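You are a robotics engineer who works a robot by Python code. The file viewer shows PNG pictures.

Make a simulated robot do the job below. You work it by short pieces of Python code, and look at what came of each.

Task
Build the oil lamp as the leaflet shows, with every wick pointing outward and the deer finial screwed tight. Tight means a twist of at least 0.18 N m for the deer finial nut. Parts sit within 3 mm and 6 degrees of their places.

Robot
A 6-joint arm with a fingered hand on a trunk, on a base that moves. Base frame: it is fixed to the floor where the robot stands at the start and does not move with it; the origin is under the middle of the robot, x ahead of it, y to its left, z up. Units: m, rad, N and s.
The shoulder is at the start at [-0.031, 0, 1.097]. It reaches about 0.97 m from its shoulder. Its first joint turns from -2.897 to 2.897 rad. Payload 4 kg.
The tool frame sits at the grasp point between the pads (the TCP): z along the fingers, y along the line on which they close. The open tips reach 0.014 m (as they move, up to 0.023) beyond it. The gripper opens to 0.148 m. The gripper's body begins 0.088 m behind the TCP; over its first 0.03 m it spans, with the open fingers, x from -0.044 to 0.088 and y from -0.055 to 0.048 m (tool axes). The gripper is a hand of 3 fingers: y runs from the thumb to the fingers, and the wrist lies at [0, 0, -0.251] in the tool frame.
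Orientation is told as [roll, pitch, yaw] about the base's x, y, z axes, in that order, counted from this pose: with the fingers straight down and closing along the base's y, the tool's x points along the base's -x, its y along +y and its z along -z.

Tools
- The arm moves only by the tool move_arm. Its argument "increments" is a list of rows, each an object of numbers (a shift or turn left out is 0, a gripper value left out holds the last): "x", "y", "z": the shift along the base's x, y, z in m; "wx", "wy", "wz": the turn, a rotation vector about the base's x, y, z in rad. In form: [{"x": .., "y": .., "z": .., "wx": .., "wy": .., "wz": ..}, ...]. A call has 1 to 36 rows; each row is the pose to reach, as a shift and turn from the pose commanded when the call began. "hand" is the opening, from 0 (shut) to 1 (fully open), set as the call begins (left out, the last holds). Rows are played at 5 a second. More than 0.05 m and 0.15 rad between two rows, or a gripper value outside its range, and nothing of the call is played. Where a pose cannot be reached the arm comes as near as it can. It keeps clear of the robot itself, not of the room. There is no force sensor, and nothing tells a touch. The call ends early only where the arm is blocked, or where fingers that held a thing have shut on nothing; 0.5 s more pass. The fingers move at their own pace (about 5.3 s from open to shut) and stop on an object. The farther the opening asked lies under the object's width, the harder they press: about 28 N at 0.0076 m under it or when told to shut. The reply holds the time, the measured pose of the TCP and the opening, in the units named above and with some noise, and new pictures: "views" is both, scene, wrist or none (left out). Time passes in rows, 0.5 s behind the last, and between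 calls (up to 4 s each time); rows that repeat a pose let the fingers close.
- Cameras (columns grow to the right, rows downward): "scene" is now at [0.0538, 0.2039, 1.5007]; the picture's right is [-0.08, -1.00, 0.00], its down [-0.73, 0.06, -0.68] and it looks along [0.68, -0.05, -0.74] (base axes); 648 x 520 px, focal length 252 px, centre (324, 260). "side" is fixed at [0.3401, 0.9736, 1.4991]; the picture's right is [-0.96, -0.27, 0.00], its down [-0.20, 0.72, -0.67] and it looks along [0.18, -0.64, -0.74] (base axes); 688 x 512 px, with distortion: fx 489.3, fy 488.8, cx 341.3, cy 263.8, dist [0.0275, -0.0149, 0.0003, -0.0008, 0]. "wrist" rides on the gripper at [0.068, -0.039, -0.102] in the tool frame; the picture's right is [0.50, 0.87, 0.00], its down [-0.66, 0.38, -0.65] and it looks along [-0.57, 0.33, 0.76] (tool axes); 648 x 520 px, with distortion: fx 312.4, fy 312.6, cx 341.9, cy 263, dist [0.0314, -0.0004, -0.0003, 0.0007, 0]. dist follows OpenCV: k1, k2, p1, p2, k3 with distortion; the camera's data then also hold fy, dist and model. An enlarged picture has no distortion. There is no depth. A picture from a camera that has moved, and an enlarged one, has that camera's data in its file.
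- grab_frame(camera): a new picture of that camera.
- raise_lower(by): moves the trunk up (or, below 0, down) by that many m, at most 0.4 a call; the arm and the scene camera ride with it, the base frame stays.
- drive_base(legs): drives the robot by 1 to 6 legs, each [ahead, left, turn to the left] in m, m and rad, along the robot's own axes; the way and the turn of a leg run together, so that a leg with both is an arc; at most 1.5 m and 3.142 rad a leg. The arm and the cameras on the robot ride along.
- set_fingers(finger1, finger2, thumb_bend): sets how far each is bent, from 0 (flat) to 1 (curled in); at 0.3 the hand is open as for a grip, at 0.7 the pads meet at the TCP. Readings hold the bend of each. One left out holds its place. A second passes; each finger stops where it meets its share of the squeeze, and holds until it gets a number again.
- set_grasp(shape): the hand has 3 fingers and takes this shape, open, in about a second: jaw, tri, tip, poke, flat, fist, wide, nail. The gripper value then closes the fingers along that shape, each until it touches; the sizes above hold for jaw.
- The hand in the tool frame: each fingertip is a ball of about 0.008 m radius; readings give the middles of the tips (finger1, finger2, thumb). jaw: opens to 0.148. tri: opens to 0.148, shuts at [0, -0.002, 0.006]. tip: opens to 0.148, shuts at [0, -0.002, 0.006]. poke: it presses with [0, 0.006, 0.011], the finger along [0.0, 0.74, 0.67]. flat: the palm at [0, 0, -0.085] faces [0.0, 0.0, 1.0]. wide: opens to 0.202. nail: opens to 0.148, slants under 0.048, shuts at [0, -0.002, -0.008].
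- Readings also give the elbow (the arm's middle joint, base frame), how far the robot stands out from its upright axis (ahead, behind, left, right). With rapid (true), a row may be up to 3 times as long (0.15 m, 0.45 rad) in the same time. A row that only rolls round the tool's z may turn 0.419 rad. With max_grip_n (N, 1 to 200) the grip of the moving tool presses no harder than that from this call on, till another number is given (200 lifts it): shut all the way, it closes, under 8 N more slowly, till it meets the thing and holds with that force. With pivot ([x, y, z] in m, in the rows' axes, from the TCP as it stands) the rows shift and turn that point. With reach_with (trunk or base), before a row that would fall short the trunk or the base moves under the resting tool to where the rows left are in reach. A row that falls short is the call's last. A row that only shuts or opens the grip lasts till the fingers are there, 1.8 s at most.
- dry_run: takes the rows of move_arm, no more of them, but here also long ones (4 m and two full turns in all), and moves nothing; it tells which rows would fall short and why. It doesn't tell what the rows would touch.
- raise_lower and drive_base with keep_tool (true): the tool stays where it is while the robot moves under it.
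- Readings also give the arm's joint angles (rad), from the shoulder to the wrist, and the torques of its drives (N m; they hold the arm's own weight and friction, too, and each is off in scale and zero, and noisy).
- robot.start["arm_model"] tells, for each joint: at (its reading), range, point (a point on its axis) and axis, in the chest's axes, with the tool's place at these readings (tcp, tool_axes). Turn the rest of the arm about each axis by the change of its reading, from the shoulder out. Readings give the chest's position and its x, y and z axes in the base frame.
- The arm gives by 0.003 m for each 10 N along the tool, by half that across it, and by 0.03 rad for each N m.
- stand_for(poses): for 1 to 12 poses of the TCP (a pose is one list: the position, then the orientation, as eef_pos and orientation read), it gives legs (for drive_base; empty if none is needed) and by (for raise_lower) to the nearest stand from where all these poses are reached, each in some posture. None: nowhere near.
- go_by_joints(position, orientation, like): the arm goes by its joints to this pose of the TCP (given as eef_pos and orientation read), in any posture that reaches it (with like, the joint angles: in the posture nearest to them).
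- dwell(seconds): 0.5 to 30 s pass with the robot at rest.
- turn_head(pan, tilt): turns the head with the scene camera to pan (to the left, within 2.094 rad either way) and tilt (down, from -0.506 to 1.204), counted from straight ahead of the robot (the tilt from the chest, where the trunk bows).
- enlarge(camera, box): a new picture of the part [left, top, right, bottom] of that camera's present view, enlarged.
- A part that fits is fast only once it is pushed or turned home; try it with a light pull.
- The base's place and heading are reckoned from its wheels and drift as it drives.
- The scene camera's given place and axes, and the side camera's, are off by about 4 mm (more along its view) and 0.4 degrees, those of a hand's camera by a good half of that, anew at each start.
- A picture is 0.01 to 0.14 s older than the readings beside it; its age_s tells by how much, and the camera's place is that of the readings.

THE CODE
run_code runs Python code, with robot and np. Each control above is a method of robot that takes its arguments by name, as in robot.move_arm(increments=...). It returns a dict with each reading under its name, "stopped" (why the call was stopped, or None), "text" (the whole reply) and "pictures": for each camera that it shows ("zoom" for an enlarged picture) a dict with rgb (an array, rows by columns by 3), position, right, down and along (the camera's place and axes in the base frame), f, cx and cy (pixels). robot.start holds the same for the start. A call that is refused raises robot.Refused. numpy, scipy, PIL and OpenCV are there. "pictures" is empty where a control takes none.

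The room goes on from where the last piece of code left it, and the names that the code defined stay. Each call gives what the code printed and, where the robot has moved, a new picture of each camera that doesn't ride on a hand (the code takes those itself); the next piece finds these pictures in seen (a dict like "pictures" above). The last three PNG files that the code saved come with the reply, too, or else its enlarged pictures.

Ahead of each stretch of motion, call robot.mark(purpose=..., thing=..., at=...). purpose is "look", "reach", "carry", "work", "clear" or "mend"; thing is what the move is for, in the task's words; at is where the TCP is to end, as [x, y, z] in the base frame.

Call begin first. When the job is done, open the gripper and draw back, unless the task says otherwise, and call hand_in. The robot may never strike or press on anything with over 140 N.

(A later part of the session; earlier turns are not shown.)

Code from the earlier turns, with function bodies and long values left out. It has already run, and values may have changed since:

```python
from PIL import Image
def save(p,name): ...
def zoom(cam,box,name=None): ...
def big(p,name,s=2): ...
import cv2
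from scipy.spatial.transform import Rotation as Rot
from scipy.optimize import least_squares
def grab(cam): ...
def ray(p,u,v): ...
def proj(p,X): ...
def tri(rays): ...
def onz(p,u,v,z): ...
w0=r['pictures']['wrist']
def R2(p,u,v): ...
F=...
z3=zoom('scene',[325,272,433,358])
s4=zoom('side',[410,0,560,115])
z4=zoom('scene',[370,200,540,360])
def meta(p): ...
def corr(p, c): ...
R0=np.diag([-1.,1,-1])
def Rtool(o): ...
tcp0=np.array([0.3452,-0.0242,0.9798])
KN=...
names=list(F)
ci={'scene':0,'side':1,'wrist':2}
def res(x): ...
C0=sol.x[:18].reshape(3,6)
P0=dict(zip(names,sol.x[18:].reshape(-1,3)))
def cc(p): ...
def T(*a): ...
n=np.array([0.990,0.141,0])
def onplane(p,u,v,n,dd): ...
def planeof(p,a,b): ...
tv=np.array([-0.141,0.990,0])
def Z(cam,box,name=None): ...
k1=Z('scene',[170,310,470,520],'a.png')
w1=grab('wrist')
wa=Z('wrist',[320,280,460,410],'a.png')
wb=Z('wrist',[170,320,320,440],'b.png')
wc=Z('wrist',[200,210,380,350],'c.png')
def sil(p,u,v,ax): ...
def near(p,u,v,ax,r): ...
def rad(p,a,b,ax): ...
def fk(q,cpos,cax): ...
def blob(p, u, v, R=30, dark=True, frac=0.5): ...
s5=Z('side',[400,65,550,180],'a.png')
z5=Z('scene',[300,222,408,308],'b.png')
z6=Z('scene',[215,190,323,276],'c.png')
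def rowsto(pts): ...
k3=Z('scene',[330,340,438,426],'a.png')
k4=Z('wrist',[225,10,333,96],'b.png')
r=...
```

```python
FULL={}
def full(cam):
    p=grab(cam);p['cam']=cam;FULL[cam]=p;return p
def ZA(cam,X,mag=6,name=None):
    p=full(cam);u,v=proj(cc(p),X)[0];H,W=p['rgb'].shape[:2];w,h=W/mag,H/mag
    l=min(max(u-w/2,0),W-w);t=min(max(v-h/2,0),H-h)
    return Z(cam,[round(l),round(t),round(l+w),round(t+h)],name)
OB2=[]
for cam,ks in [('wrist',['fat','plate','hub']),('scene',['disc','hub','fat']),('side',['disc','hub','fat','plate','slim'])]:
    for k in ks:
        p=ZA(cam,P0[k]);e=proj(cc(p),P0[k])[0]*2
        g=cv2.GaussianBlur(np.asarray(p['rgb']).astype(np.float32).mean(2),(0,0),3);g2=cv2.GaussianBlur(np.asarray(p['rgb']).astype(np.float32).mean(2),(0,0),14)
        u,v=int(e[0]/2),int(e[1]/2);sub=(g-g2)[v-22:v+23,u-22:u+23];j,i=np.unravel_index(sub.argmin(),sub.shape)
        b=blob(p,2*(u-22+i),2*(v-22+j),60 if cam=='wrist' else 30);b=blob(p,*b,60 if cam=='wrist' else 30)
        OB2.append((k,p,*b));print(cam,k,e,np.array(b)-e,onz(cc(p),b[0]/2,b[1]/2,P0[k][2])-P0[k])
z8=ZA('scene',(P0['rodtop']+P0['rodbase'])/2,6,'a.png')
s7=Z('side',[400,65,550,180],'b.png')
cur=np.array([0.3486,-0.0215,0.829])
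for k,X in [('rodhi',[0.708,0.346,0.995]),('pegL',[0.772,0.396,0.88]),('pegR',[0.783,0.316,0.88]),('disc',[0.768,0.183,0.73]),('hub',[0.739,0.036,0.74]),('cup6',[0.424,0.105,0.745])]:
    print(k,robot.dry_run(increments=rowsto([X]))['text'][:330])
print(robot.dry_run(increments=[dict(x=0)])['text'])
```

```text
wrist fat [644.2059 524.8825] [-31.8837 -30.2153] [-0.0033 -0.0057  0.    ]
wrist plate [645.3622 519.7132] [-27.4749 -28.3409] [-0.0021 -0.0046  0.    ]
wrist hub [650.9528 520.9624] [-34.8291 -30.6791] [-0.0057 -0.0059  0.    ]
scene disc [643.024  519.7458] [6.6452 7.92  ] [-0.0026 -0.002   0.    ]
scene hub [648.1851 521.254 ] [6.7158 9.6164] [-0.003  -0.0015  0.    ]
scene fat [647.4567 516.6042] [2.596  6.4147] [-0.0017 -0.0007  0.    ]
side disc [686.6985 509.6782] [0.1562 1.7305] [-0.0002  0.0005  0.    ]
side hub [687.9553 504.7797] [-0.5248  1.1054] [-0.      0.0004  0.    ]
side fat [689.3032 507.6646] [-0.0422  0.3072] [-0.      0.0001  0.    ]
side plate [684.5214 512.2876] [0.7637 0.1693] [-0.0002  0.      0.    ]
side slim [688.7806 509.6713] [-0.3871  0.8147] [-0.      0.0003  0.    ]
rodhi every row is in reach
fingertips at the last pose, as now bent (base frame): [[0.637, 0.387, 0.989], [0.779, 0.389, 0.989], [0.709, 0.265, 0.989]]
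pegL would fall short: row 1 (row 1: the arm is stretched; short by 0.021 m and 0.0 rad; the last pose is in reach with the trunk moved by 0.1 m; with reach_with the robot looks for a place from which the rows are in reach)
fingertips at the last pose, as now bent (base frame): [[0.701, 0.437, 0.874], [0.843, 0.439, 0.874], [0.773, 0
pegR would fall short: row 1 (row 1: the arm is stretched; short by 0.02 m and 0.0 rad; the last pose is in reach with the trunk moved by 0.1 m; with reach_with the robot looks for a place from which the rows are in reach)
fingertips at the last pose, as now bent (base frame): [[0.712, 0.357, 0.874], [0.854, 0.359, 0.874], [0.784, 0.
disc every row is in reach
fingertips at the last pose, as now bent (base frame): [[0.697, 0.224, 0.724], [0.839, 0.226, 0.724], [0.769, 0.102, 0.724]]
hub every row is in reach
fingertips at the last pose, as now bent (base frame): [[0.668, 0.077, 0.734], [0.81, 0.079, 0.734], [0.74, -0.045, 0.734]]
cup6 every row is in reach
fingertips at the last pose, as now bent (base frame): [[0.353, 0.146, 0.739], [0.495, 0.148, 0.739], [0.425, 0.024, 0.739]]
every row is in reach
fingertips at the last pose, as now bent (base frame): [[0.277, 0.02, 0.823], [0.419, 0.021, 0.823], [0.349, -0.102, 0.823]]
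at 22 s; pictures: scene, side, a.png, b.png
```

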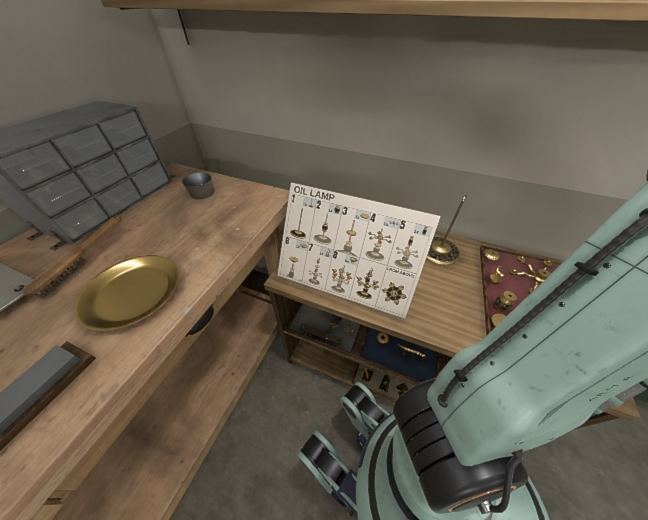

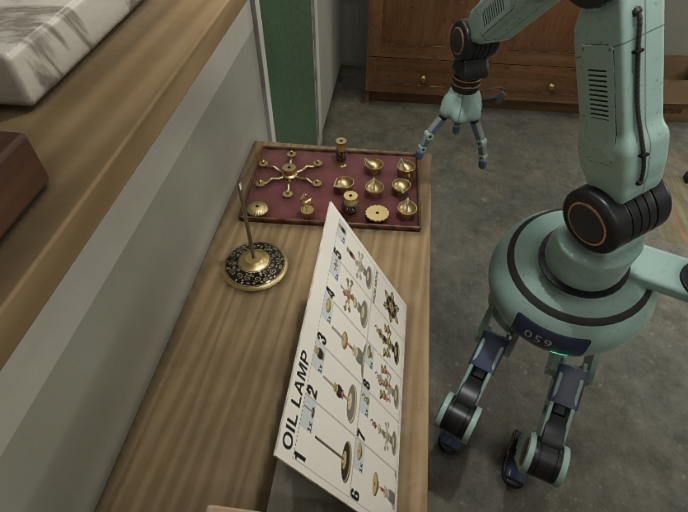

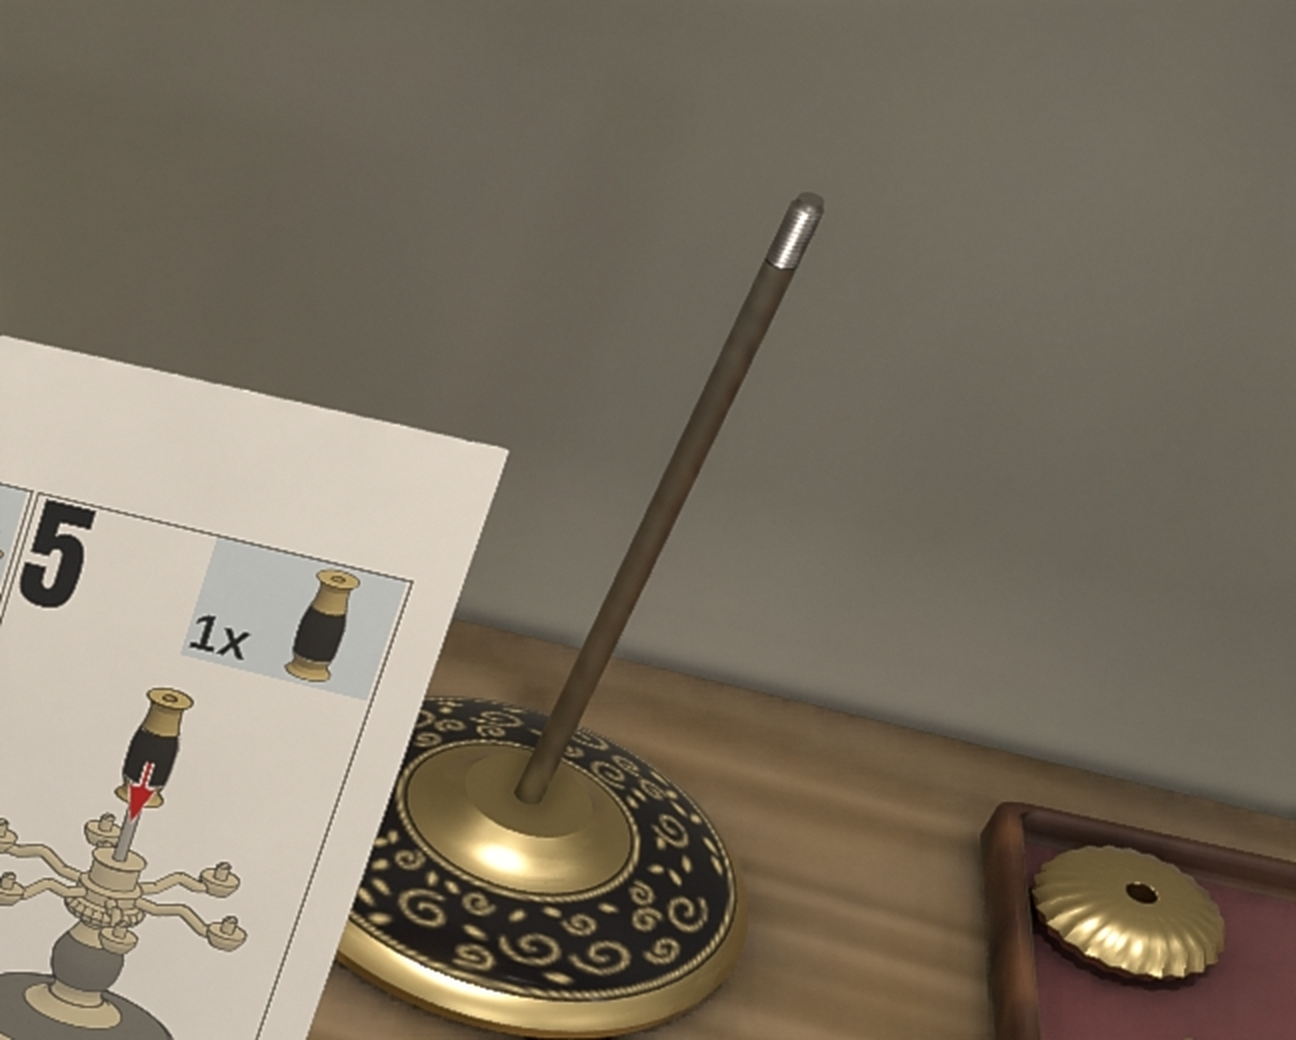

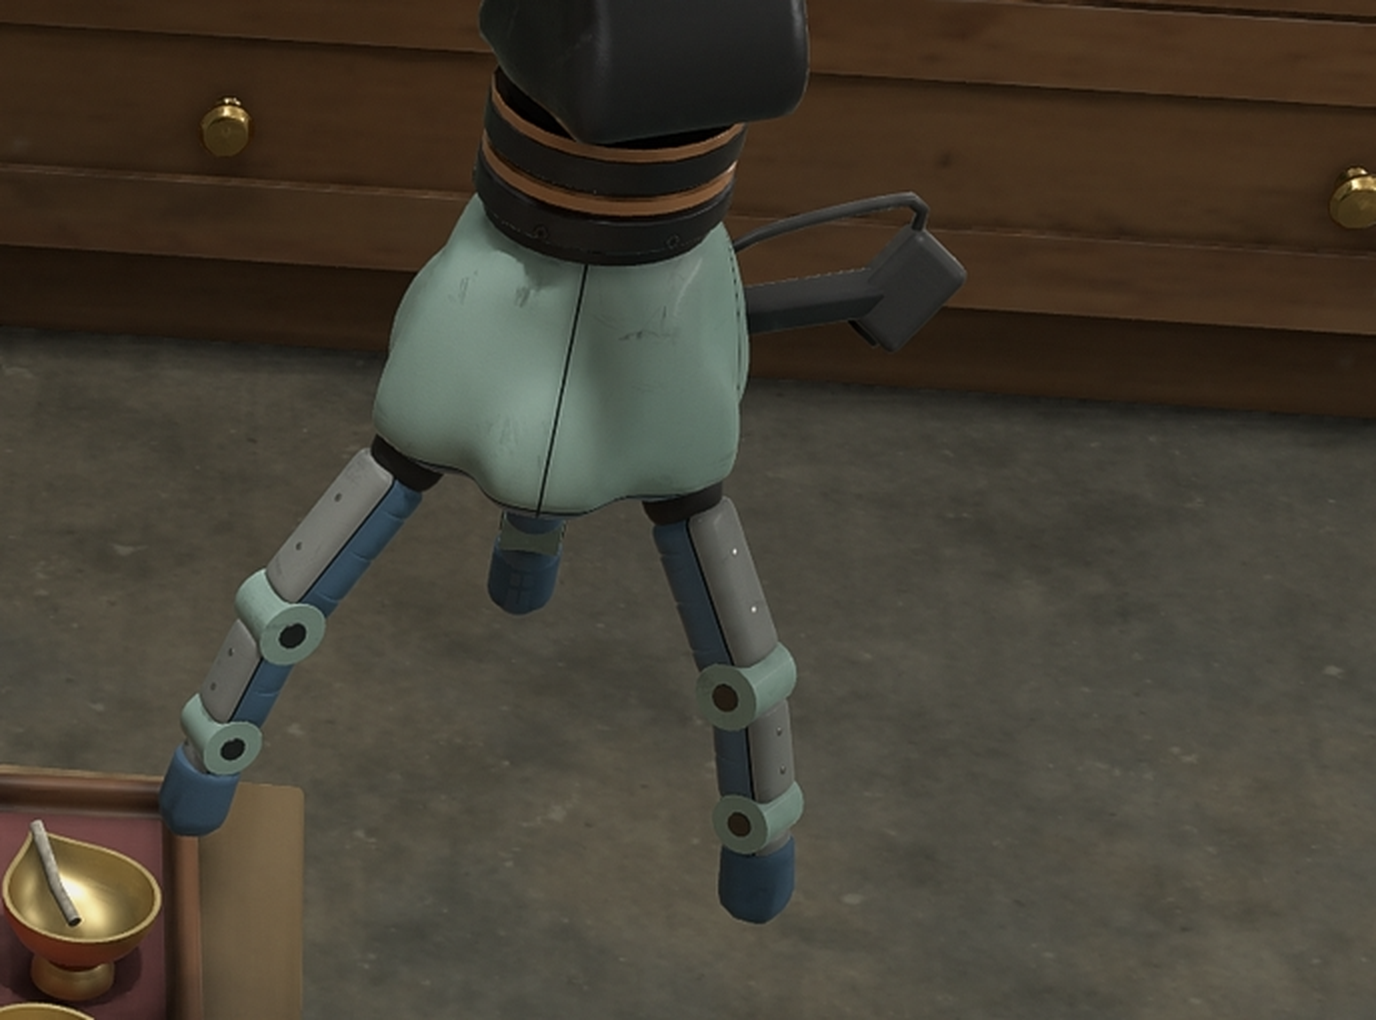

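```python
wf=full('wrist')
HC=[]  # snapshot, pic, finger az, joint, side, u, v
for az,j,s,uv in [(270,'d',1,(234.5,302)),(270,'m',1,(206,463)),(30,'d',-1,(1130,300)),(30,'m',-1,(1169,461))]:
    b=blob(wf,*uv,80 if j=='m' else 56);print(b);HC.append((2,wf,az,j,s,*b))
for sn,p,L in [(0,s4,[(318,623),(248.7,762),(803,686),(814.7,839)]),(1,s5,[(315,621),(254,733),(746,686),(758,814)]),(2,s7,[(293,635),(232,749),(726,698),(739,824)])]:
    for (az,j,s),uv in zip([(150,'m',-1),(150,'d',-1),(30,'m',1),(30,'d',1)],L): HC.append((sn,p,az,j,s,*blob(p,*uv,20)))
HC+=[(0,z3,150,'m',-1,805,170),(0,z3,150,'d',-1,737,226),(0,z4,270,'d',1,598,729),(1,z5,150,'m',-1,1138,851),(1,z5,150,'d',-1,1067,904)]
OBS=[]
for k in names:
    for p,u,v in F[k]:
        if k in('hub','slim','fat','plate'): u,v=blob(p,u,v,36)
        OBS.append((0,k,p,u,v))
for k,uv in [('disc',(182,196)),('hub',(674.9,205.3)),('slim',(1076.3,351.2)),('fat',(413.3,636.9)),('plate',(463.2,945.9)),('c1o',(596,529)),('c1i',(686,610)),('c2o',(1102,629)),('c2i',(1076,745)),('c3o',(869,772)),('c3i',(756,839))]: OBS.append((1,k,z5,*uv))
OBS+=[(1,'rodtop',z6,515.5,131),(1,'rodbase',z6,650,725)]
for k,p,uv in [('fat',wa,(514,933.5)),('plate',wa,(703,418)),('hub',wb,(596.5,809)),('p3',wb,(343,515)),('p4',wb,(900,579)),('p5',wb,(1097,809)),('p6',wb,(820,953)),('p1',wb,(364,908)),('c1o',wb,(1182,550)),('c1i',wb,(1106,347)),('c6o',wa,(663,96)),('c4o',wc,(83,388)),('c4i',wc,(364,291)),('c5o',wc,(1188,629)),('c5i',wc,(958,511)),('c2o',wc,(91,885)),('c2i',wc,(260,722)),('c3o',wc,(677,881)),('c3i',wc,(891,833))]: OBS.append((1,k,p,*uv))
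OBS+=[(2,*o) for o in OB2 if o[0]!='disc']
OBS+=[(2,'rodtop',z8,811,200),(2,'rodbase',z8,529.5,793),(2,'disc',z8,1142,892)]
for k in ['c4o','c4i','c6o','c2i']: pass
MOUNT=np.array([0.068,-0.0392,-0.102])
A0=np.array([w0['right'],w0['down'],w0['along']]).T
ct,stt=0.6545,0.7561
RM=np.array([[0.5,0.8660254,0],[-0.8660254*stt,0.5*stt,-ct],[-0.8660254*ct,0.5*ct,stt]]).T
U,_,Vt=np.linalg.svd(RM);RM=U@Vt
def toolof(p):
    A=np.array([p['right'],p['down'],p['along']]).T;U,_,Vt=np.linalg.svd(A);R=U@Vt@RM.T
    return np.array(p['position'])-R@MOUNT,R
SN=[toolof(w0),toolof(w1),toolof(wf)]
def move(p,t,rv,c):
    Rr=Rot.from_rotvec(rv).as_matrix();q=dict(p);q['position']=c+t+Rr@(np.array(p['position'])-c)
    for k in('right','down','along'): q[k]=Rr@np.array(p[k])
    return q
def cap(G,az,j,s):
    r_,z_,w_=G[:3] if j=='m' else G[3:];a=np.radians(az)
    return np.array([r_*np.cos(a)-s*w_*np.sin(a),r_*np.sin(a)+s*w_*np.cos(a),z_])
def unpack(x): return x[:18].reshape(3,6),x[18:36].reshape(3,6),x[36:42],x[42:48],x[48:].reshape(-1,3)
BC=np.array([0.0764,0.286,0])
def res2(x,verbose=False):
    C,H,O,G,X=unpack(x);D=dict(zip(names,X));r=[];cache={}
    def cp(sn,p):
        if id(p) not in cache:
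            q=corr(meta(p),C[ci[p['cam']]])
            if p['cam']=='wrist': q=move(q,H[sn,:3],H[sn,3:],SN[sn][0])
            if p['cam']=='scene' and sn==2: q=move(q,O[:3],O[3:],BC+[0,0,1])
            cache[id(p)]=q
        return cache[id(p)]
    for sn,k,p,u,v in OBS:
        e=(proj(cp(sn,p),D[k])[0]-[u/2,v/2]);r+=list(e/(1.0 if k[0]=='c' else 0.5))
        if verbose and abs(e).max()>1: print(sn,k,p['cam'],e)
    def W(sn,x_): return SN[sn][0]+H[sn,:3]+Rot.from_rotvec(H[sn,3:]).apply(SN[sn][1]@x_)
    for sn,p,az,j,s,u,v in HC:
        e=proj(cp(sn,p),W(sn,cap(G,az,j,s)))[0]-[u/2,v/2];r+=list(e/0.4)
        if verbose: print(sn,p['cam'],az,j,e)
    for Xk,p,u,v in KN: r+=list((proj(cp(0,p),W(0,R0@(Xk-tcp0)))[0]-[u/2,v/2])/2.5)
    for i,s in enumerate([1,1,0.6]): r+=list(C[i]/(s*np.array([.003,.003,.005,.005,.005,.005])))
    r+=list((H[:2]/[.0015,.0015,.0015,.002,.002,.002]).ravel())+list(H[2]/[.005,.005,.002,.003,.003,.01])+list(O/[.005,.005,.0005,.0005,.0005,.01])
    r+=list((D['rodtop']-D['rodbase'])[:2]/0.0002)
    for g in (['p%d'%i for i in range(1,7)],['c%do'%i for i in range(1,7)],['c%di'%i for i in range(1,7)]):
        zz=np.array([D[k][2] for k in g]); r+=list((zz-zz.mean())/0.0001)
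    return np.array(r)
x0=np.r_[C0.ravel(),np.zeros(24),[0.0666,-0.048,0.0092,0.0781,-0.016,0.0085],np.array([P0[k] for k in names]).ravel()]
sol=least_squares(res2,x0,x_scale=0.001,max_nfev=8);res2(sol.x,True)
C1,H1,O1,G1,X1=unpack(sol.x);print(sol.cost,len(sol.fun));print(C1);print(H1);print(O1,G1)
P1=dict(zip(names,X1))
for k in names[:13]: print(k,P1[k],P1[k]-P0[k])
```

```text
(np.float64(234.96889900303424), np.float64(302.905830082358))
(np.float64(206.47256328315532), np.float64(463.8596627701623))
(np.float64(1129.8325887993026), np.float64(302.30458705600347))
(np.float64(1169.7237260480294), np.float64(461.8162706049703))
0 c1o scene [-1.0321 -0.9209]
0 c1i side [-1.145  -0.8862]
0 c6o scene [ 0.0117 -1.0217]
1 c1o wrist [ 0.1509 -1.9271]
2 wrist 270 d [1.614  0.1545]
2 wrist 270 m [-1.1499  0.0622]
2 wrist 30 d [ 0.7442 -0.2544]
2 wrist 30 m [-0.5482 -0.0016]
0 side 150 m [0.1139 0.1787]
0 side 150 d [-0.0885 -0.1455]
0 side 30 m [0.0041 0.1767]
0 side 30 d [ 0.2281 -0.0467]
1 side 150 m [-0.1798 -0.008 ]
1 side 150 d [-0.3319 -0.1267]
1 side 30 m [-0.2243 -0.1467]
1 side 30 d [-0.0105 -0.262 ]
2 side 150 m [ 0.1378 -0.0089]
2 side 150 d [-0.0847 -0.1975]
2 side 30 m [-0.0575  0.1666]
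2 side 30 d [0.0282 0.0465]
0 scene 150 m [0.3315 0.2685]
0 scene 150 d [-0.1509 -0.5185]
0 scene 270 d [0.0931 0.2412]
1 scene 150 m [0.3406 0.5154]
1 scene 150 d [-0.4939 -0.1025]
54.67226561443774 352
[[-0.0007 -0.0002  0.0003  0.0041  0.0008  0.0015]
 [-0.0012  0.0002  0.0049 -0.0007  0.0019  0.0002]
 [-0.0007 -0.0005 -0.0038  0.0021  0.004   0.0025]]
[[-0.0004  0.     -0.0013 -0.0032  0.0009 -0.0003]
 [-0.0001 -0.0001  0.0013 -0.0025  0.      0.0003]
 [ 0.0004  0.0012  0.0005 -0.0012  0.0011  0.0087]]
[ 0.0003 -0.0011 -0.0001 -0.      0.0001  0.0063] [ 0.0663 -0.0472  0.0091  0.078  -0.0156  0.0086]
disc [0.7674 0.1832 0.7242] [-0.0002  0.0001 -0.0017]
hub [0.7389 0.0359 0.7356] [-0.0002 -0.0001 -0.002 ]
slim [ 0.6262 -0.0494  0.7794] [-0.0003 -0.0001 -0.0015]
fat [0.5518 0.136  0.7676] [-0.0005  0.0003 -0.0013]
plate [0.4887 0.1291 0.7238] [-0.0008  0.0003 -0.0013]
rodtop [0.7076 0.3462 0.9349] [-0.0002  0.0004 -0.0012]
p1 [0.8176 0.0165 0.7272] [-0.0002 -0.0001 -0.0017]
p2 [ 0.7613 -0.0425  0.7272] [-0.0003 -0.0002 -0.0017]
p3 [ 0.6825 -0.0228  0.7272] [-0.0002 -0.0003 -0.0017]
p4 [0.6599 0.0555 0.7272] [-0.0004  0.     -0.0017]
p5 [0.7162 0.1144 0.7272] [-0.0003  0.     -0.0017]
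p6 [0.7953 0.0948 0.7272] [-0.0002 -0.     -0.0017]
rodbase [0.7076 0.3462 0.7334] [-0.0003  0.0004 -0.0015]
at 22 s; pictures: none, as the robot has not moved
```

```python
C0=C1.copy();P0={k:v.copy() for k,v in P1.items()}
from scipy.interpolate import PchipInterpolator
FLOOR=0.708
def ori(yaw,lean=0,az=0):
    a=np.radians(az);ax=np.array([-np.sin(a),np.cos(a),0])
    return Rot.from_rotvec(ax*np.radians(lean)).as_matrix()@Rot.from_euler('z',yaw,degrees=True).as_matrix()@R0
def oriv(o): # o = yaw, leanx, leany (deg)
    return ori(o[0],np.hypot(o[1],o[2]),np.degrees(np.arctan2(o[2],o[1])))
def ov(yaw,lean=0,az=0): return np.array([yaw,lean*np.cos(np.radians(az)),lean*np.sin(np.radians(az))])
def o_of(R,near=0):
    up=-R[:,2];le=np.degrees(np.arccos(np.clip(up[2],-1,1)));az=np.degrees(np.arctan2(up[1],up[0]))
    Y=(ori(0,le,az)@R0).T@R@R0;y=np.degrees(np.arctan2(Y[1,0],Y[0,0]));y=near+(y-near+180)%360-180
    return ov(y,le,az)
p_,R_=toolof(wf)
CMD=np.r_[0.3485,-0.0203,0.829,o_of(R_)];print(CMD)
def path(wps,v=0.03,w=0.11,roll=0.11,n=None,start=None):
    Q=np.array([CMD if start is None else start]+[np.array(q,float) for q in wps])
    d=np.diff(Q,axis=0);seg=np.maximum(np.linalg.norm(d[:,:3],axis=1)/v,np.hypot(np.radians(d[:,3])/roll,np.radians(np.hypot(d[:,4],d[:,5]))/w))+1e-6
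    s=np.r_[0,np.cumsum(seg)];f=PchipInterpolator(s,Q,axis=0)
    N=n or max(2,int(np.ceil(s[-1]*1.1+2)))
    k=np.arange(N)+0.5;sp=np.minimum(1,np.minimum(k,N-k)/2.0);u=np.cumsum(sp)/sp.sum()*s[-1]
    return f(u)
def torows(Q,start=None):
    S=CMD if start is None else start
    Rs=oriv(S[3:]);rows=[];prev=np.zeros(3)
    for q in Q:
        rv=Rot.from_matrix(oriv(q[3:])@Rs.T).as_rotvec();a=np.linalg.norm(rv)
        if a>1e-6:
            alt=rv/a*(a-2*np.pi)
            if np.linalg.norm(alt-prev)<np.linalg.norm(rv-prev): rv=alt
        prev=rv
        rows.append(dict(zip(['x','y','z','wx','wy','wz'],map(float,np.r_[q[:3]-S[:3],rv]))))
    return rows
LOG=[]
def brief(r):
    print('t',r['time_s'],'stopped',r['stopped'],'| eef',r['eef_pos'],r['orientation'],'w',r['gripper_width'],'bend',r['bend'],'\n tips',r['fingertips'],'\n q',r['joint angles'],'tau',r['joint torques'],'chest',r['chest position'])
def play(Q,width=None,grip=None,hold=0,quiet=False):
    global CMD,LAST
    Q=np.array(list(Q)+[Q[-1]]*hold)
    for i in range(0,len(Q),36):
        kw={}
        if width is not None and i==0: kw['hand']=float(np.clip(width/0.148,0,1))
        if grip is not None and i==0: kw['max_grip_n']=grip
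        r=robot.move_arm(increments=torows(Q[i:i+36]),**kw);LAST=r
        if r['stopped']:
            print('STOPPED',r['text']);p_,R_=toolof(full('wrist'));CMD=np.r_[p_,o_of(R_,Q[i:i+36][-1][3])];raise RuntimeError('stopped')
        CMD=Q[i:i+36][-1].copy()
    p_,R_=toolof(full('wrist'));LOG.append((CMD.copy(),p_,R_,{k:v for k,v in r.items() if k!='pictures'}))
    if not quiet: brief(r);print(' cmd',CMD,'cam-cmd',p_-CMD[:3],o_of(R_,CMD[3])-CMD[3:])
    return r
# finger model
FB=np.array([0.039,-0.093]);FL=np.array([0.0533,0.0337,0.022])
def fj(a):
    return np.vstack([FB,FB+np.cumsum(np.stack([FL*np.sin(a),FL*np.cos(a)],1),0)])
aO=np.radians([30.8,20.3,10.5]);xs=least_squares(lambda x:fj(np.array([x[0],x[0]-x[1],x[0]-2*x[1]]))[-1]-[0.008,0.006],[0,0.3]).x
aS=np.array([xs[0],xs[0]-xs[1],xs[0]-2*xs[1]]);print(np.degrees(aS))
def fing(width):
    ss=np.linspace(0,1,50);rr=[fj(aS+(aO-aS)*s)[-1,0] for s in ss];return fj(aS+(aO-aS)*np.interp(width/2+0.008,rr,ss))
def handpts(width):
    J=fing(width);P=[]
    for az,nm in((30,'f1'),(150,'f2'),(270,'th')):
        c,s=np.cos(np.radians(az)),np.sin(np.radians(az))
        for i in range(3):
            for t in np.linspace(0,1,6): 
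                r_,z_=J[i]*(1-t)+J[i+1]*t;P.append((r_*c,r_*s,z_,0.008 if (i==2 and t>.5) else 0.0098,nm))
    for z_ in(-0.095,-0.12,-0.15,-0.18):
        for a in np.arange(0,360,30): P.append((0.03*np.cos(np.radians(a)),(0.038 if z_>-0.13 else 0.03)*np.sin(np.radians(a)),z_,0.01,'palm'))
    for x_,y_ in[(0,0),(.015,0),(-.015,0),(0,.015),(0,-.015)]: P.append((x_,y_,-0.095,0.01,'palm'))
    P+=[(0.076,-0.044,-0.114,0.022,'cam'),(0.05,-0.029,-0.118,0.012,'cam'),(0,0,-0.251,0.055,'wrist'),(0,0,-0.2,0.05,'wrist')]
    return np.array([p[:4] for p in P]),[p[4] for p in P]
CYL={'fat':(*P0['fat'][:2],0.022,FLOOR,0.7676),'plate':(*P0['plate'][:2],0.0272,FLOOR,0.7238),'disc':(*P0['disc'][:2],0.0252,FLOOR,0.720),'slim':(*P0['slim'][:2],0.015,FLOOR,0.78),'deer':(0.6494,0.1633,0.021,FLOOR,0.779),'hub':(*P0['hub'][:2],0.0166,FLOOR,0.7356),'rod':(*P0['rodtop'][:2],0.004,0.7,0.935),'base':(*P0['rodtop'][:2],0.072,0.7,0.725)}
for i in range(1,7):
    CYL['c%d'%i]=(*P0['c%di'%i][:2],0.0227,FLOOR,0.738);CYL['c%dw'%i]=(*(0.85*P0['c%do'%i][:2]+0.15*P0['c%di'%i][:2]),0.007,0.73,0.741);CYL['p%d'%i]=(*P0['p%d'%i][:2],0.012,FLOOR,0.727)
print('leaflet low corner',onz(cc(k1),367/2,291/2,0.701),'back',onz(cc(k1),360/2,45/2,0.701))
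def clear(Q,width,skip=(),extra=None,top=4):
    H,nm=handpts(width);out={}
    if extra is not None: H=np.vstack([H,extra]);nm=nm+['part']*len(extra)
    for i,q in enumerate(Q):
        X=q[:3]+H[:,:3]@oriv(q[3:]).T;a=X@n;t=X@tv;D={}
        for k,(x,y,r_,z0,z1) in CYL.items():
            if k in skip: continue
            dr=np.hypot(X[:,0]-x,X[:,1]-y)-r_;dz=np.maximum(X[:,2]-z1,z0-X[:,2]);D[k]=np.hypot(np.maximum(dr,0),np.maximum(dz,0))+np.minimum(np.maximum(dr,dz),0)
        D['floor']=X[:,2]-FLOOR;D['wall']=0.869-a
        D['shelf']=np.hypot(np.maximum(0.625-a,0),np.maximum(1.318-X[:,2],0))
        D['leaflet']=np.sqrt(np.maximum(0.30-t,0)**2+np.maximum(a-0.58,0)**2+np.maximum(X[:,2]-0.966,0)**2)
        for k,d in D.items():
            d=d-H[:,3];j=d.argmin()
            if k not in out or d[j]<out[k][0]: out[k]=(round(float(d[j]),4),nm[j],i)
    print('clear:',sorted(out.items(),key=lambda kv:kv[1][0])[:top],'shelf',out['shelf'],'leaflet',out['leaflet'],'wall',out['wall'])
def dry(Q):
    idx=np.unique(np.linspace(0,len(Q)-1,min(36,len(Q))).astype(int));print('dry:',robot.dry_run(increments=torows(Q[idx]))['text'].split('\n')[0])
print(fing(0.044),fing(0.06))
oV=ov(-41,33,229);RV=oriv(oV);gV=np.r_[P0['fat'][:2],0.738]-RV[:,2]*0.012
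pre=np.r_[gV-RV[:,2]*0.055,oV]
Q=path([pre]);print(len(Q),pre);clear(Q,0.148);clear(Q,0.06);dry(Q)
clear(path([np.r_[gV,oV]],start=pre,v=0.005),0.059,top=6)
```

```text
[ 0.3485 -0.0203  0.829   0.4099  0.0826 -0.1867]
[ -1.1614 -24.1557 -47.1501]
leaflet low corner [0.376  0.3659 0.701 ] back [0.5653 0.3912 0.701 ]
[[ 0.039  -0.093 ]
 [ 0.047  -0.0403]
 [ 0.0408 -0.0072]
 [ 0.03    0.012 ]] [[ 0.039  -0.093 ]
 [ 0.0501 -0.0409]
 [ 0.0467 -0.0073]
 [ 0.038   0.0129]]
12 [  0.5279   0.1085   0.7942 -41.     -21.6499 -24.9054]
clear: [('c3', (0.0014, 'th', 11)), ('c5', (0.0059, 'th', 9)), ('c5w', (0.0159, 'th', 9)), ('floor', (0.0285, 'th', 11))] shelf (0.3023, 'wrist', 6) leaflet (0.1807, 'f1', 11) wall (0.2481, 'f2', 11)
clear: [('c3', (0.0206, 'th', 10)), ('fat', (0.0215, 'f2', 11)), ('c5', (0.0307, 'th', 8)), ('c5w', (0.0313, 'th', 7))] shelf (0.3023, 'wrist', 6) leaflet (0.2164, 'f1', 11) wall (0.2828, 'f2', 11)
dry: every row is in reach
clear: [('floor', (0.0009, 'th', 14)), ('fat', (0.001, 'th', 14)), ('plate', (0.0063, 'th', 13)), ('c3', (0.0065, 'th', 13)), ('c1w', (0.0351, 'f2', 14)), ('c1', (0.0363, 'f2', 14))] shelf (0.3122, 'wrist', 0) leaflet (0.1972, 'f1', 14) wall (0.2605, 'f2', 14)
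at 22 s; pictures: scene, side
```

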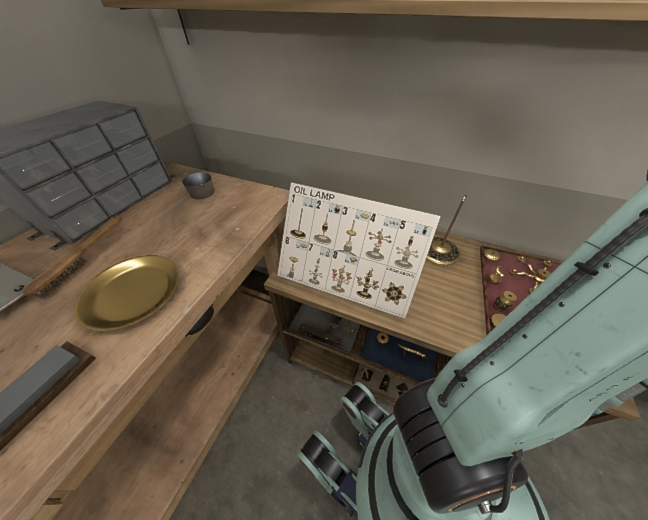

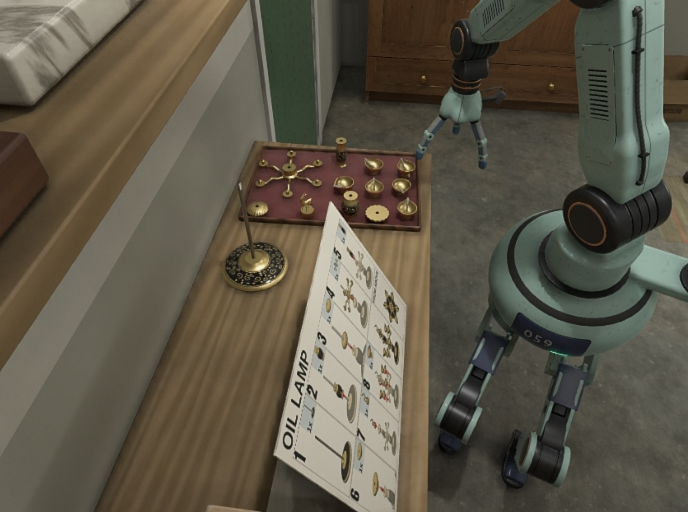

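```python
robot.mark(purpose='reach',thing='fat vase (step 2)',at=[float(v) for v in gV])
Q=path([np.r_[0.48,0.065,0.825,ov(-33,26,229)],pre],n=17);clear(Q,0.11)
play(Q,width=0.060,grip=12)
big(full('wrist'),'a.png');wv=FULL['wrist']
sv=ZA('side',pre[:3]+[0,0,0.01],5,'b.png')
```

```text
clear: [('c3', (0.005, 'th', 16)), ('c5', (0.0253, 'th', 14)), ('plate', (0.0314, 'th', 16)), ('c5w', (0.0322, 'th', 13))] shelf (0.2938, 'wrist', 11) leaflet (0.1964, 'f1', 16) wall (0.2627, 'f2', 16)
t 25.6 stopped None | eef [0.528, 0.108, 0.795] [0.575, -0.004, -0.714] w 0.059 bend [0.54, 0.54, 0.54] 
 tips [[0.0327, 0.0194, 0.0055], [-0.0334, 0.018, 0.0065], [0.0, -0.0379, 0.0061]] 
 q [1.95, 0.576, 0.0, 2.0, 1.063, 0.929, -2.272] tau [3.55, -13.67, -0.45, -4.21, 0.33, 0.23, 0.02] chest [0.0621, 0.2309, 0.9546]
 cmd [  0.5279   0.1085   0.7942 -41.     -21.6499 -24.9054] cam-cmd [ 0.0009  0.0003 -0.0011] [0.1671 0.1016 0.0916]
at 26 s; pictures: scene, side, a.png, b.png
```

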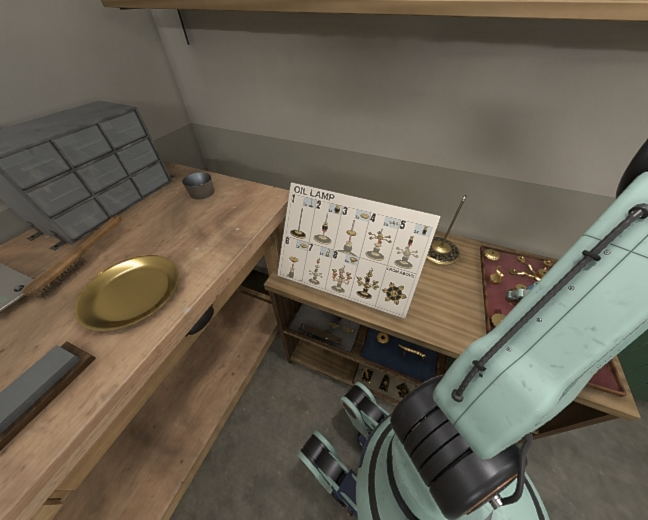

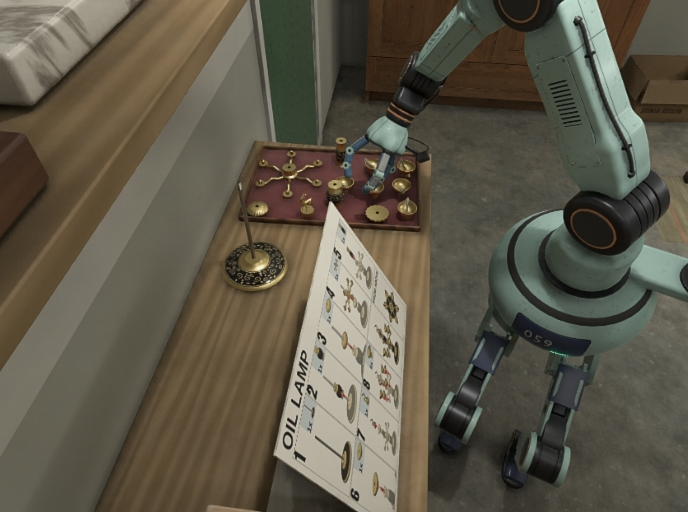

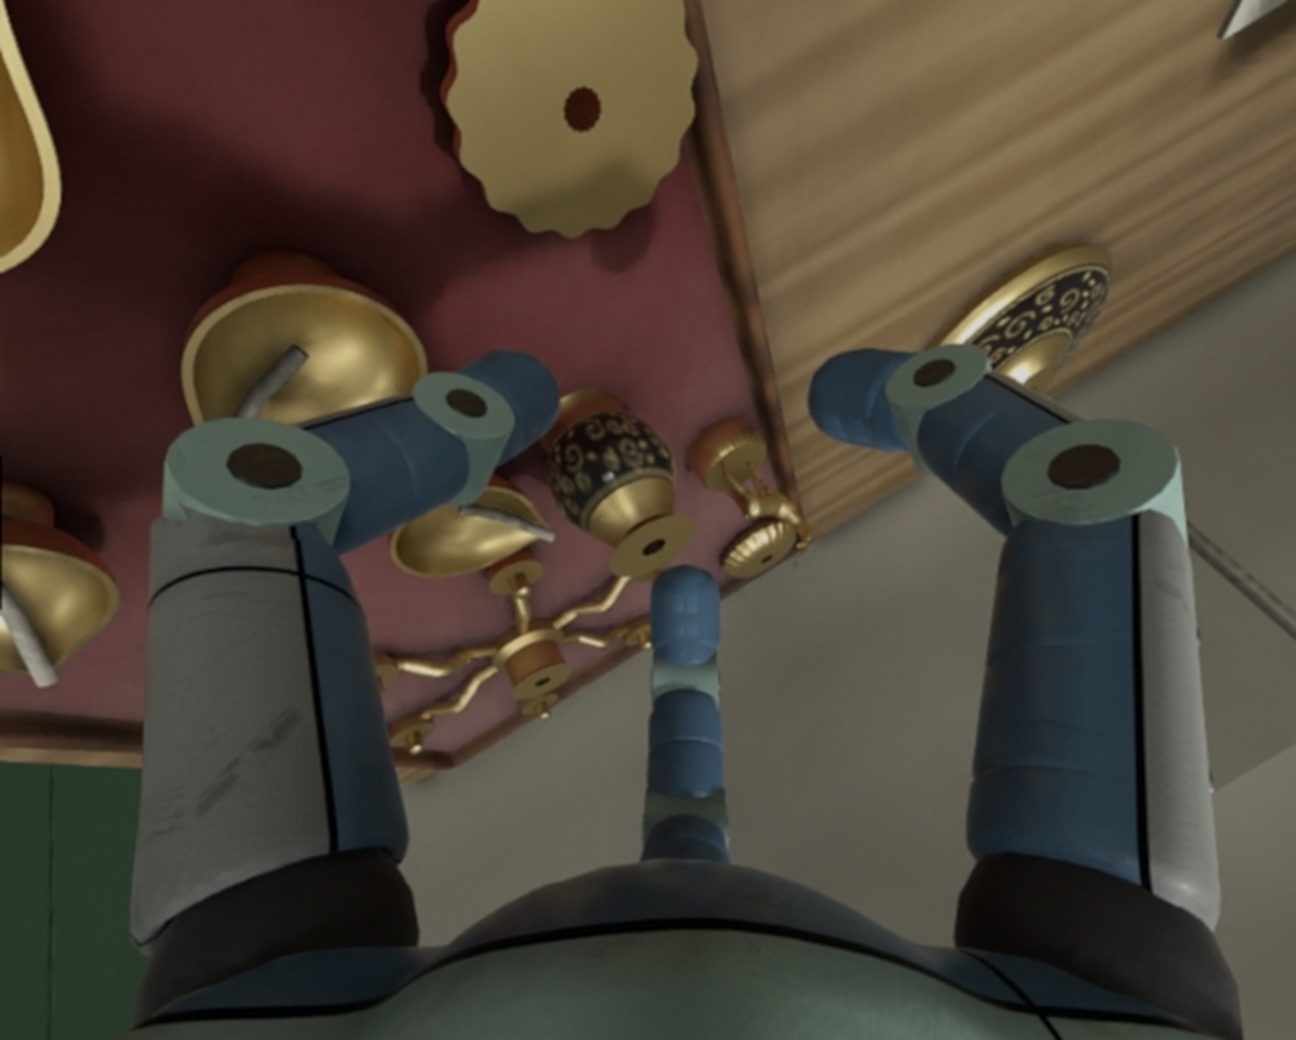

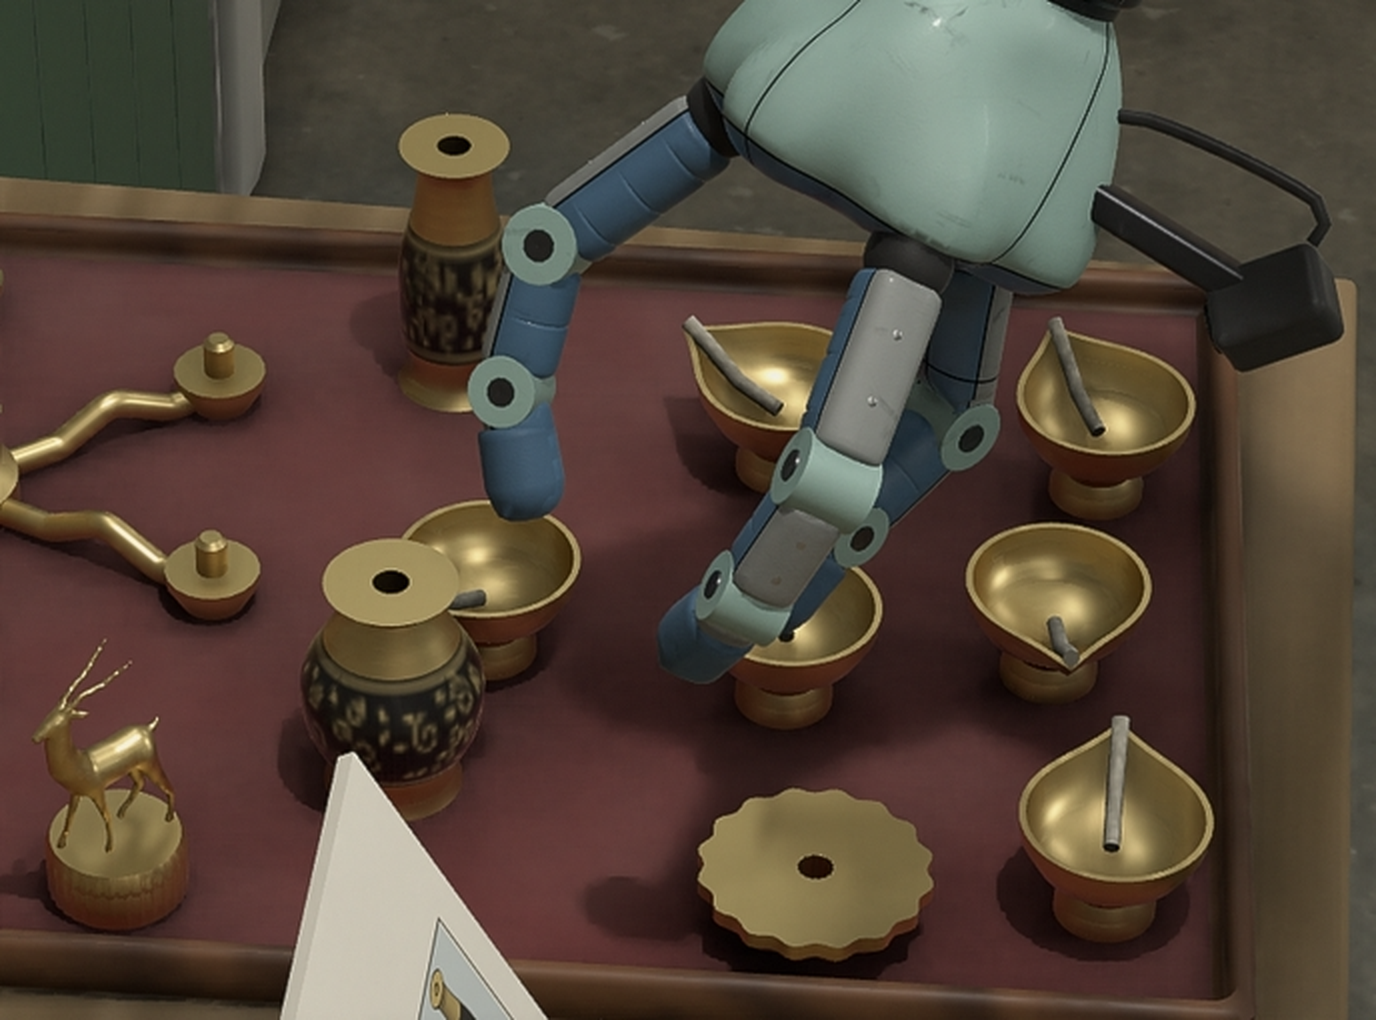

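```python
def fing(width):
    x=least_squares(lambda x:fj(np.array([x[0],x[0]-x[1],x[0]-2*x[1]]))[-1]-[width/2+0.008,0.006],[0.3,0.3]).x
    return fj(np.array([x[0],x[0]-x[1],x[0]-2*x[1]]))
def findhole(cam,X,rh=0.0042,search=0.008,mag=None):
    p=full(cam);dist=np.linalg.norm(X-p['position'])
    if mag is None: mag=float(np.clip(16/(rh/dist*p['f']),1.2,6))
    p=ZA(cam,X,mag);e=proj(cc(p),X)[0];rp=rh/dist*p['f']
    g0=np.asarray(p['rgb']).astype(np.float32).mean(2);g=cv2.GaussianBlur(g0,(0,0),rp*0.4)-cv2.GaussianBlur(g0,(0,0),rp*1.2)
    S=int(search/dist*p['f']);u,v=int(e[0]),int(e[1]);x0,y0=max(u-S,0),max(v-S,0);sub=g[y0:v+S+1,x0:u+S+1];j,i=np.unravel_index(sub.argmin(),sub.shape)
    b=blob(p,2*(x0+i),2*(y0+j),rp*3.8);b=blob(p,*b,rp*3.8);return (p,)+tuple(b)
def resect(obs,srot=0.003):
    # obs: (X,p,u,v) wrist; returns shift (6) of the tool in the world
    c=toolof(obs[0][1])[0]
    def rs(h):
        r=[]
        for X,p,u,v in obs:
            q=move(cc(meta(p)),h[:3],h[3:],c);r+=list((proj(q,X)[0]-[u/2,v/2])/p['f']*np.linalg.norm(X-q['position'])/0.0002)
        return np.r_[r,h[:3]/0.003,(h[3:]-[0,0,0.007])/srot]
    s=least_squares(rs,np.zeros(6),x_scale=1e-3);print('resect',s.x,'res mm',np.round(s.fun[:-6]*0.2,2));return s.x
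def truepose(h):
    p_,R_=toolof(full('wrist'));return p_+h[:3],Rot.from_rotvec(h[3:]).as_matrix()@R_
def wW(p,h): return move(cc(p),h[:3],h[3:],toolof(p)[0])
h=resect([(P0[k],)+findhole('wrist',P0[k]) for k in('fat','plate','hub')]+[(P0['c1o'],wv,553,539),(P0['c3i'],wv,299,353),(P0['c2o'],wv,45,684),(P0['disc'],wv,767,558)])
pT,RT=truepose(h);print('true-cmd',pT-CMD[:3],o_of(RT,CMD[3])-CMD[3:])
for az,j,s,p,uv in [(270,'d',1,wv,(466,403)),(270,'m',1,wv,(264,465)),(30,'d',-1,wv,(934,373)),(30,'m',-1,wv,(1083,466)),(150,'m',-1,sv,(539,245)),(150,'d',-1,sv,(500,392)),(270,'m',1,sv,(971,439)),(270,'d',1,sv,(861,539))]:
    o,d=R2(wW(p,h) if p['cam']=='wrist' else cc(p),*uv);o=RT.T@(o-pT);d=RT.T@d;a=np.radians(az);tg=np.array([-np.sin(a),np.cos(a),0])
    X=o+d*(s*(0.0091 if j=='m' else 0.0086)-o@tg)/(d@tg);print(p['cam'],az,j,np.array([X[0]*np.cos(a)+X[1]*np.sin(a),X[2]]))
print(fing(0.06))
def billboard(q,c,wd,z0,z1,name,res=1e-4,axis=np.array([0,0,1.])):
    d=c-q['position'];side=np.cross(d,axis);side/=np.linalg.norm(side)
    xs=np.arange(-wd,wd,res);zs=np.arange(z1,z0,-res);XX,ZZ=np.meshgrid(xs,zs)
    P=c+XX.reshape(-1,1)*side+ZZ.reshape(-1,1)*axis;uv=(proj(q,P)-0.5).reshape(*XX.shape,2).astype(np.float32)
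    im=cv2.remap(np.asarray(q['rgb']).astype(np.uint8),uv[...,0],uv[...,1],cv2.INTER_CUBIC);im=(255*(im/255.)**0.7).astype(np.uint8)
    for z in np.arange(np.ceil(z0/0.005)*0.005,z1,0.005):
        y=int((z1-z)/res);cv2.putText(im,'%d'%round(z*1000),(0,y+4),0,0.45,(0,255,255),1)
        for x in np.arange(-int(wd/0.005)*0.005,wd,0.005): cv2.circle(im,(int((x+wd)/res),y),1,(0,255,255) if abs(x)>1e-6 else (255,255,255),-1)
    if name: Image.fromarray(im).save(name)
    return im
p=ZA('wrist',np.r_[P0['fat'][:2],0.738],4);billboard(wW(p,h),np.r_[P0['fat'][:2],FLOOR],0.04,-0.015,0.075,'a.png');
```

```text
resect [ 0.0024 -0.0007 -0.0005  0.0114  0.0077  0.0007] res mm [-7.39  0.81  2.29 -2.93 -7.32 -1.47  3.2  -0.39  1.61 -0.98  1.59  3.54  4.83  0.72]
true-cmd [ 0.0033 -0.0003 -0.0016] [-0.0187  0.4946 -0.5217]
wrist 270 d [ 0.0457 -0.0149]
wrist 270 m [ 0.0618 -0.0442]
wrist 30 d [ 0.0518 -0.0109]
wrist 30 m [ 0.0596 -0.0432]
side 150 m [ 0.0573 -0.0452]
side 150 d [ 0.0499 -0.012 ]
side 270 m [ 0.0642 -0.0454]
side 270 d [ 0.0477 -0.0154]
[[ 0.039  -0.093 ]
 [ 0.0587 -0.0435]
 [ 0.0528 -0.0103]
 [ 0.038   0.006 ]]
at 26 s; pictures: a.png
```

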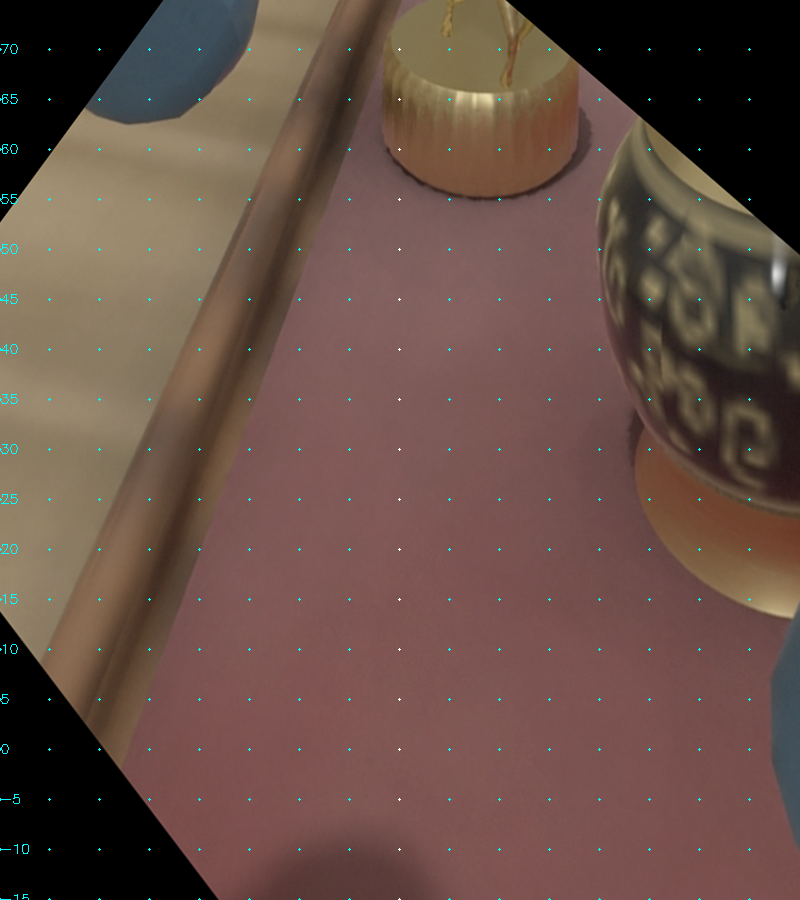

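```python
for k in ['disc','hub','plate','slim']:
    p,u,v=findhole('side',P0[k]);print(k,onz(cc(p),u/2,v/2,P0[k][2])-P0[k])
b=blob(sv,390.5,581,40);fatn=onz(cc(sv),b[0]/2,b[1]/2,P0['fat'][2]);print('fat',fatn,fatn-P0['fat'])
for k in ['c1i','c2o','c2i','c3i','c4o','c4i','c5o','c6o','c6i','p3','p4']: print(k,proj(cc(sv),P0[k])[0]*2)
P0['fat_old']=P0['fat'].copy();P0['fat']=fatn;CYL['fat']=(*fatn[:2],0.022,FLOOR,0.7676)
h=resect([(P0[k],)+findhole('wrist',P0[k]) for k in('fat','plate','hub')]+[(P0['c1o'],wv,553,539),(P0['c3i'],wv,299,353),(P0['c2o'],wv,45,684),(P0['disc'],wv,767,558)])
pT,RT=truepose(h);print('true-cmd',pT-CMD[:3],o_of(RT,CMD[3])-CMD[3:])
for az,j,s,p,uv in [(270,'d',1,wv,(466,403)),(270,'m',1,wv,(264,465)),(30,'d',-1,wv,(934,373)),(30,'m',-1,wv,(1083,466)),(150,'m',-1,sv,(539,245)),(150,'d',-1,sv,(500,392)),(270,'m',1,sv,(971,439)),(270,'d',1,sv,(861,539))]:
    o,d=R2(wW(p,h) if p['cam']=='wrist' else cc(p),*uv);o=RT.T@(o-pT);d=RT.T@d;a=np.radians(az);tg=np.array([-np.sin(a),np.cos(a),0])
    X=o+d*(s*(0.0091 if j=='m' else 0.0086)-o@tg)/(d@tg);print(p['cam'],az,j,np.array([X[0]*np.cos(a)+X[1]*np.sin(a),X[2]]))
p=ZA('wrist',np.r_[P0['fat'][:2],0.738],4);billboard(wW(p,h),np.r_[P0['fat'][:2],FLOOR],0.04,-0.015,0.075,'a.png');
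Z('side',[235,130,430,235],'b.png');
```

```text
disc [-0.0002  0.0004  0.    ]
hub [0. 0. 0.]
plate [ 0.0001 -0.0001 -0.    ]
slim [0.     0.0001 0.    ]
fat [0.5977 0.1076 0.7676] [ 0.0459 -0.0284  0.    ]
c1i [482.3682 597.0634]
c2o [687.9736 320.8559]
c2i [779.1093 409.3134]
c3i [787.4886 637.1046]
c4o [1054.3617  320.7501]
c4i [1098.7304  431.447 ]
c5o [1071.8757  658.36  ]
c6o [1121.6908  718.081 ]
c6i [1112.8998  847.4205]
p3 [217.8858 340.5966]
p4 [210.1899 538.6494]
resect [ 0.0011  0.0013  0.0027  0.0113  0.018  -0.0042] res mm [ 1.33 -0.5  -1.37 -1.4  -8.11 -1.3   1.32 -0.5   0.07 -0.45  2.51  2.27  3.63  1.29]
true-cmd [0.002  0.0017 0.0016] [-0.4294  0.9268 -0.3805]
wrist 270 d [ 0.0457 -0.0149]
wrist 270 m [ 0.0618 -0.0442]
wrist 30 d [ 0.0518 -0.0109]
wrist 30 m [ 0.0596 -0.0432]
side 150 m [ 0.0571 -0.044 ]
side 150 d [ 0.0499 -0.0108]
side 270 m [ 0.0635 -0.0436]
side 270 d [ 0.0468 -0.0138]
at 26 s; pictures: a.png, b.png
```

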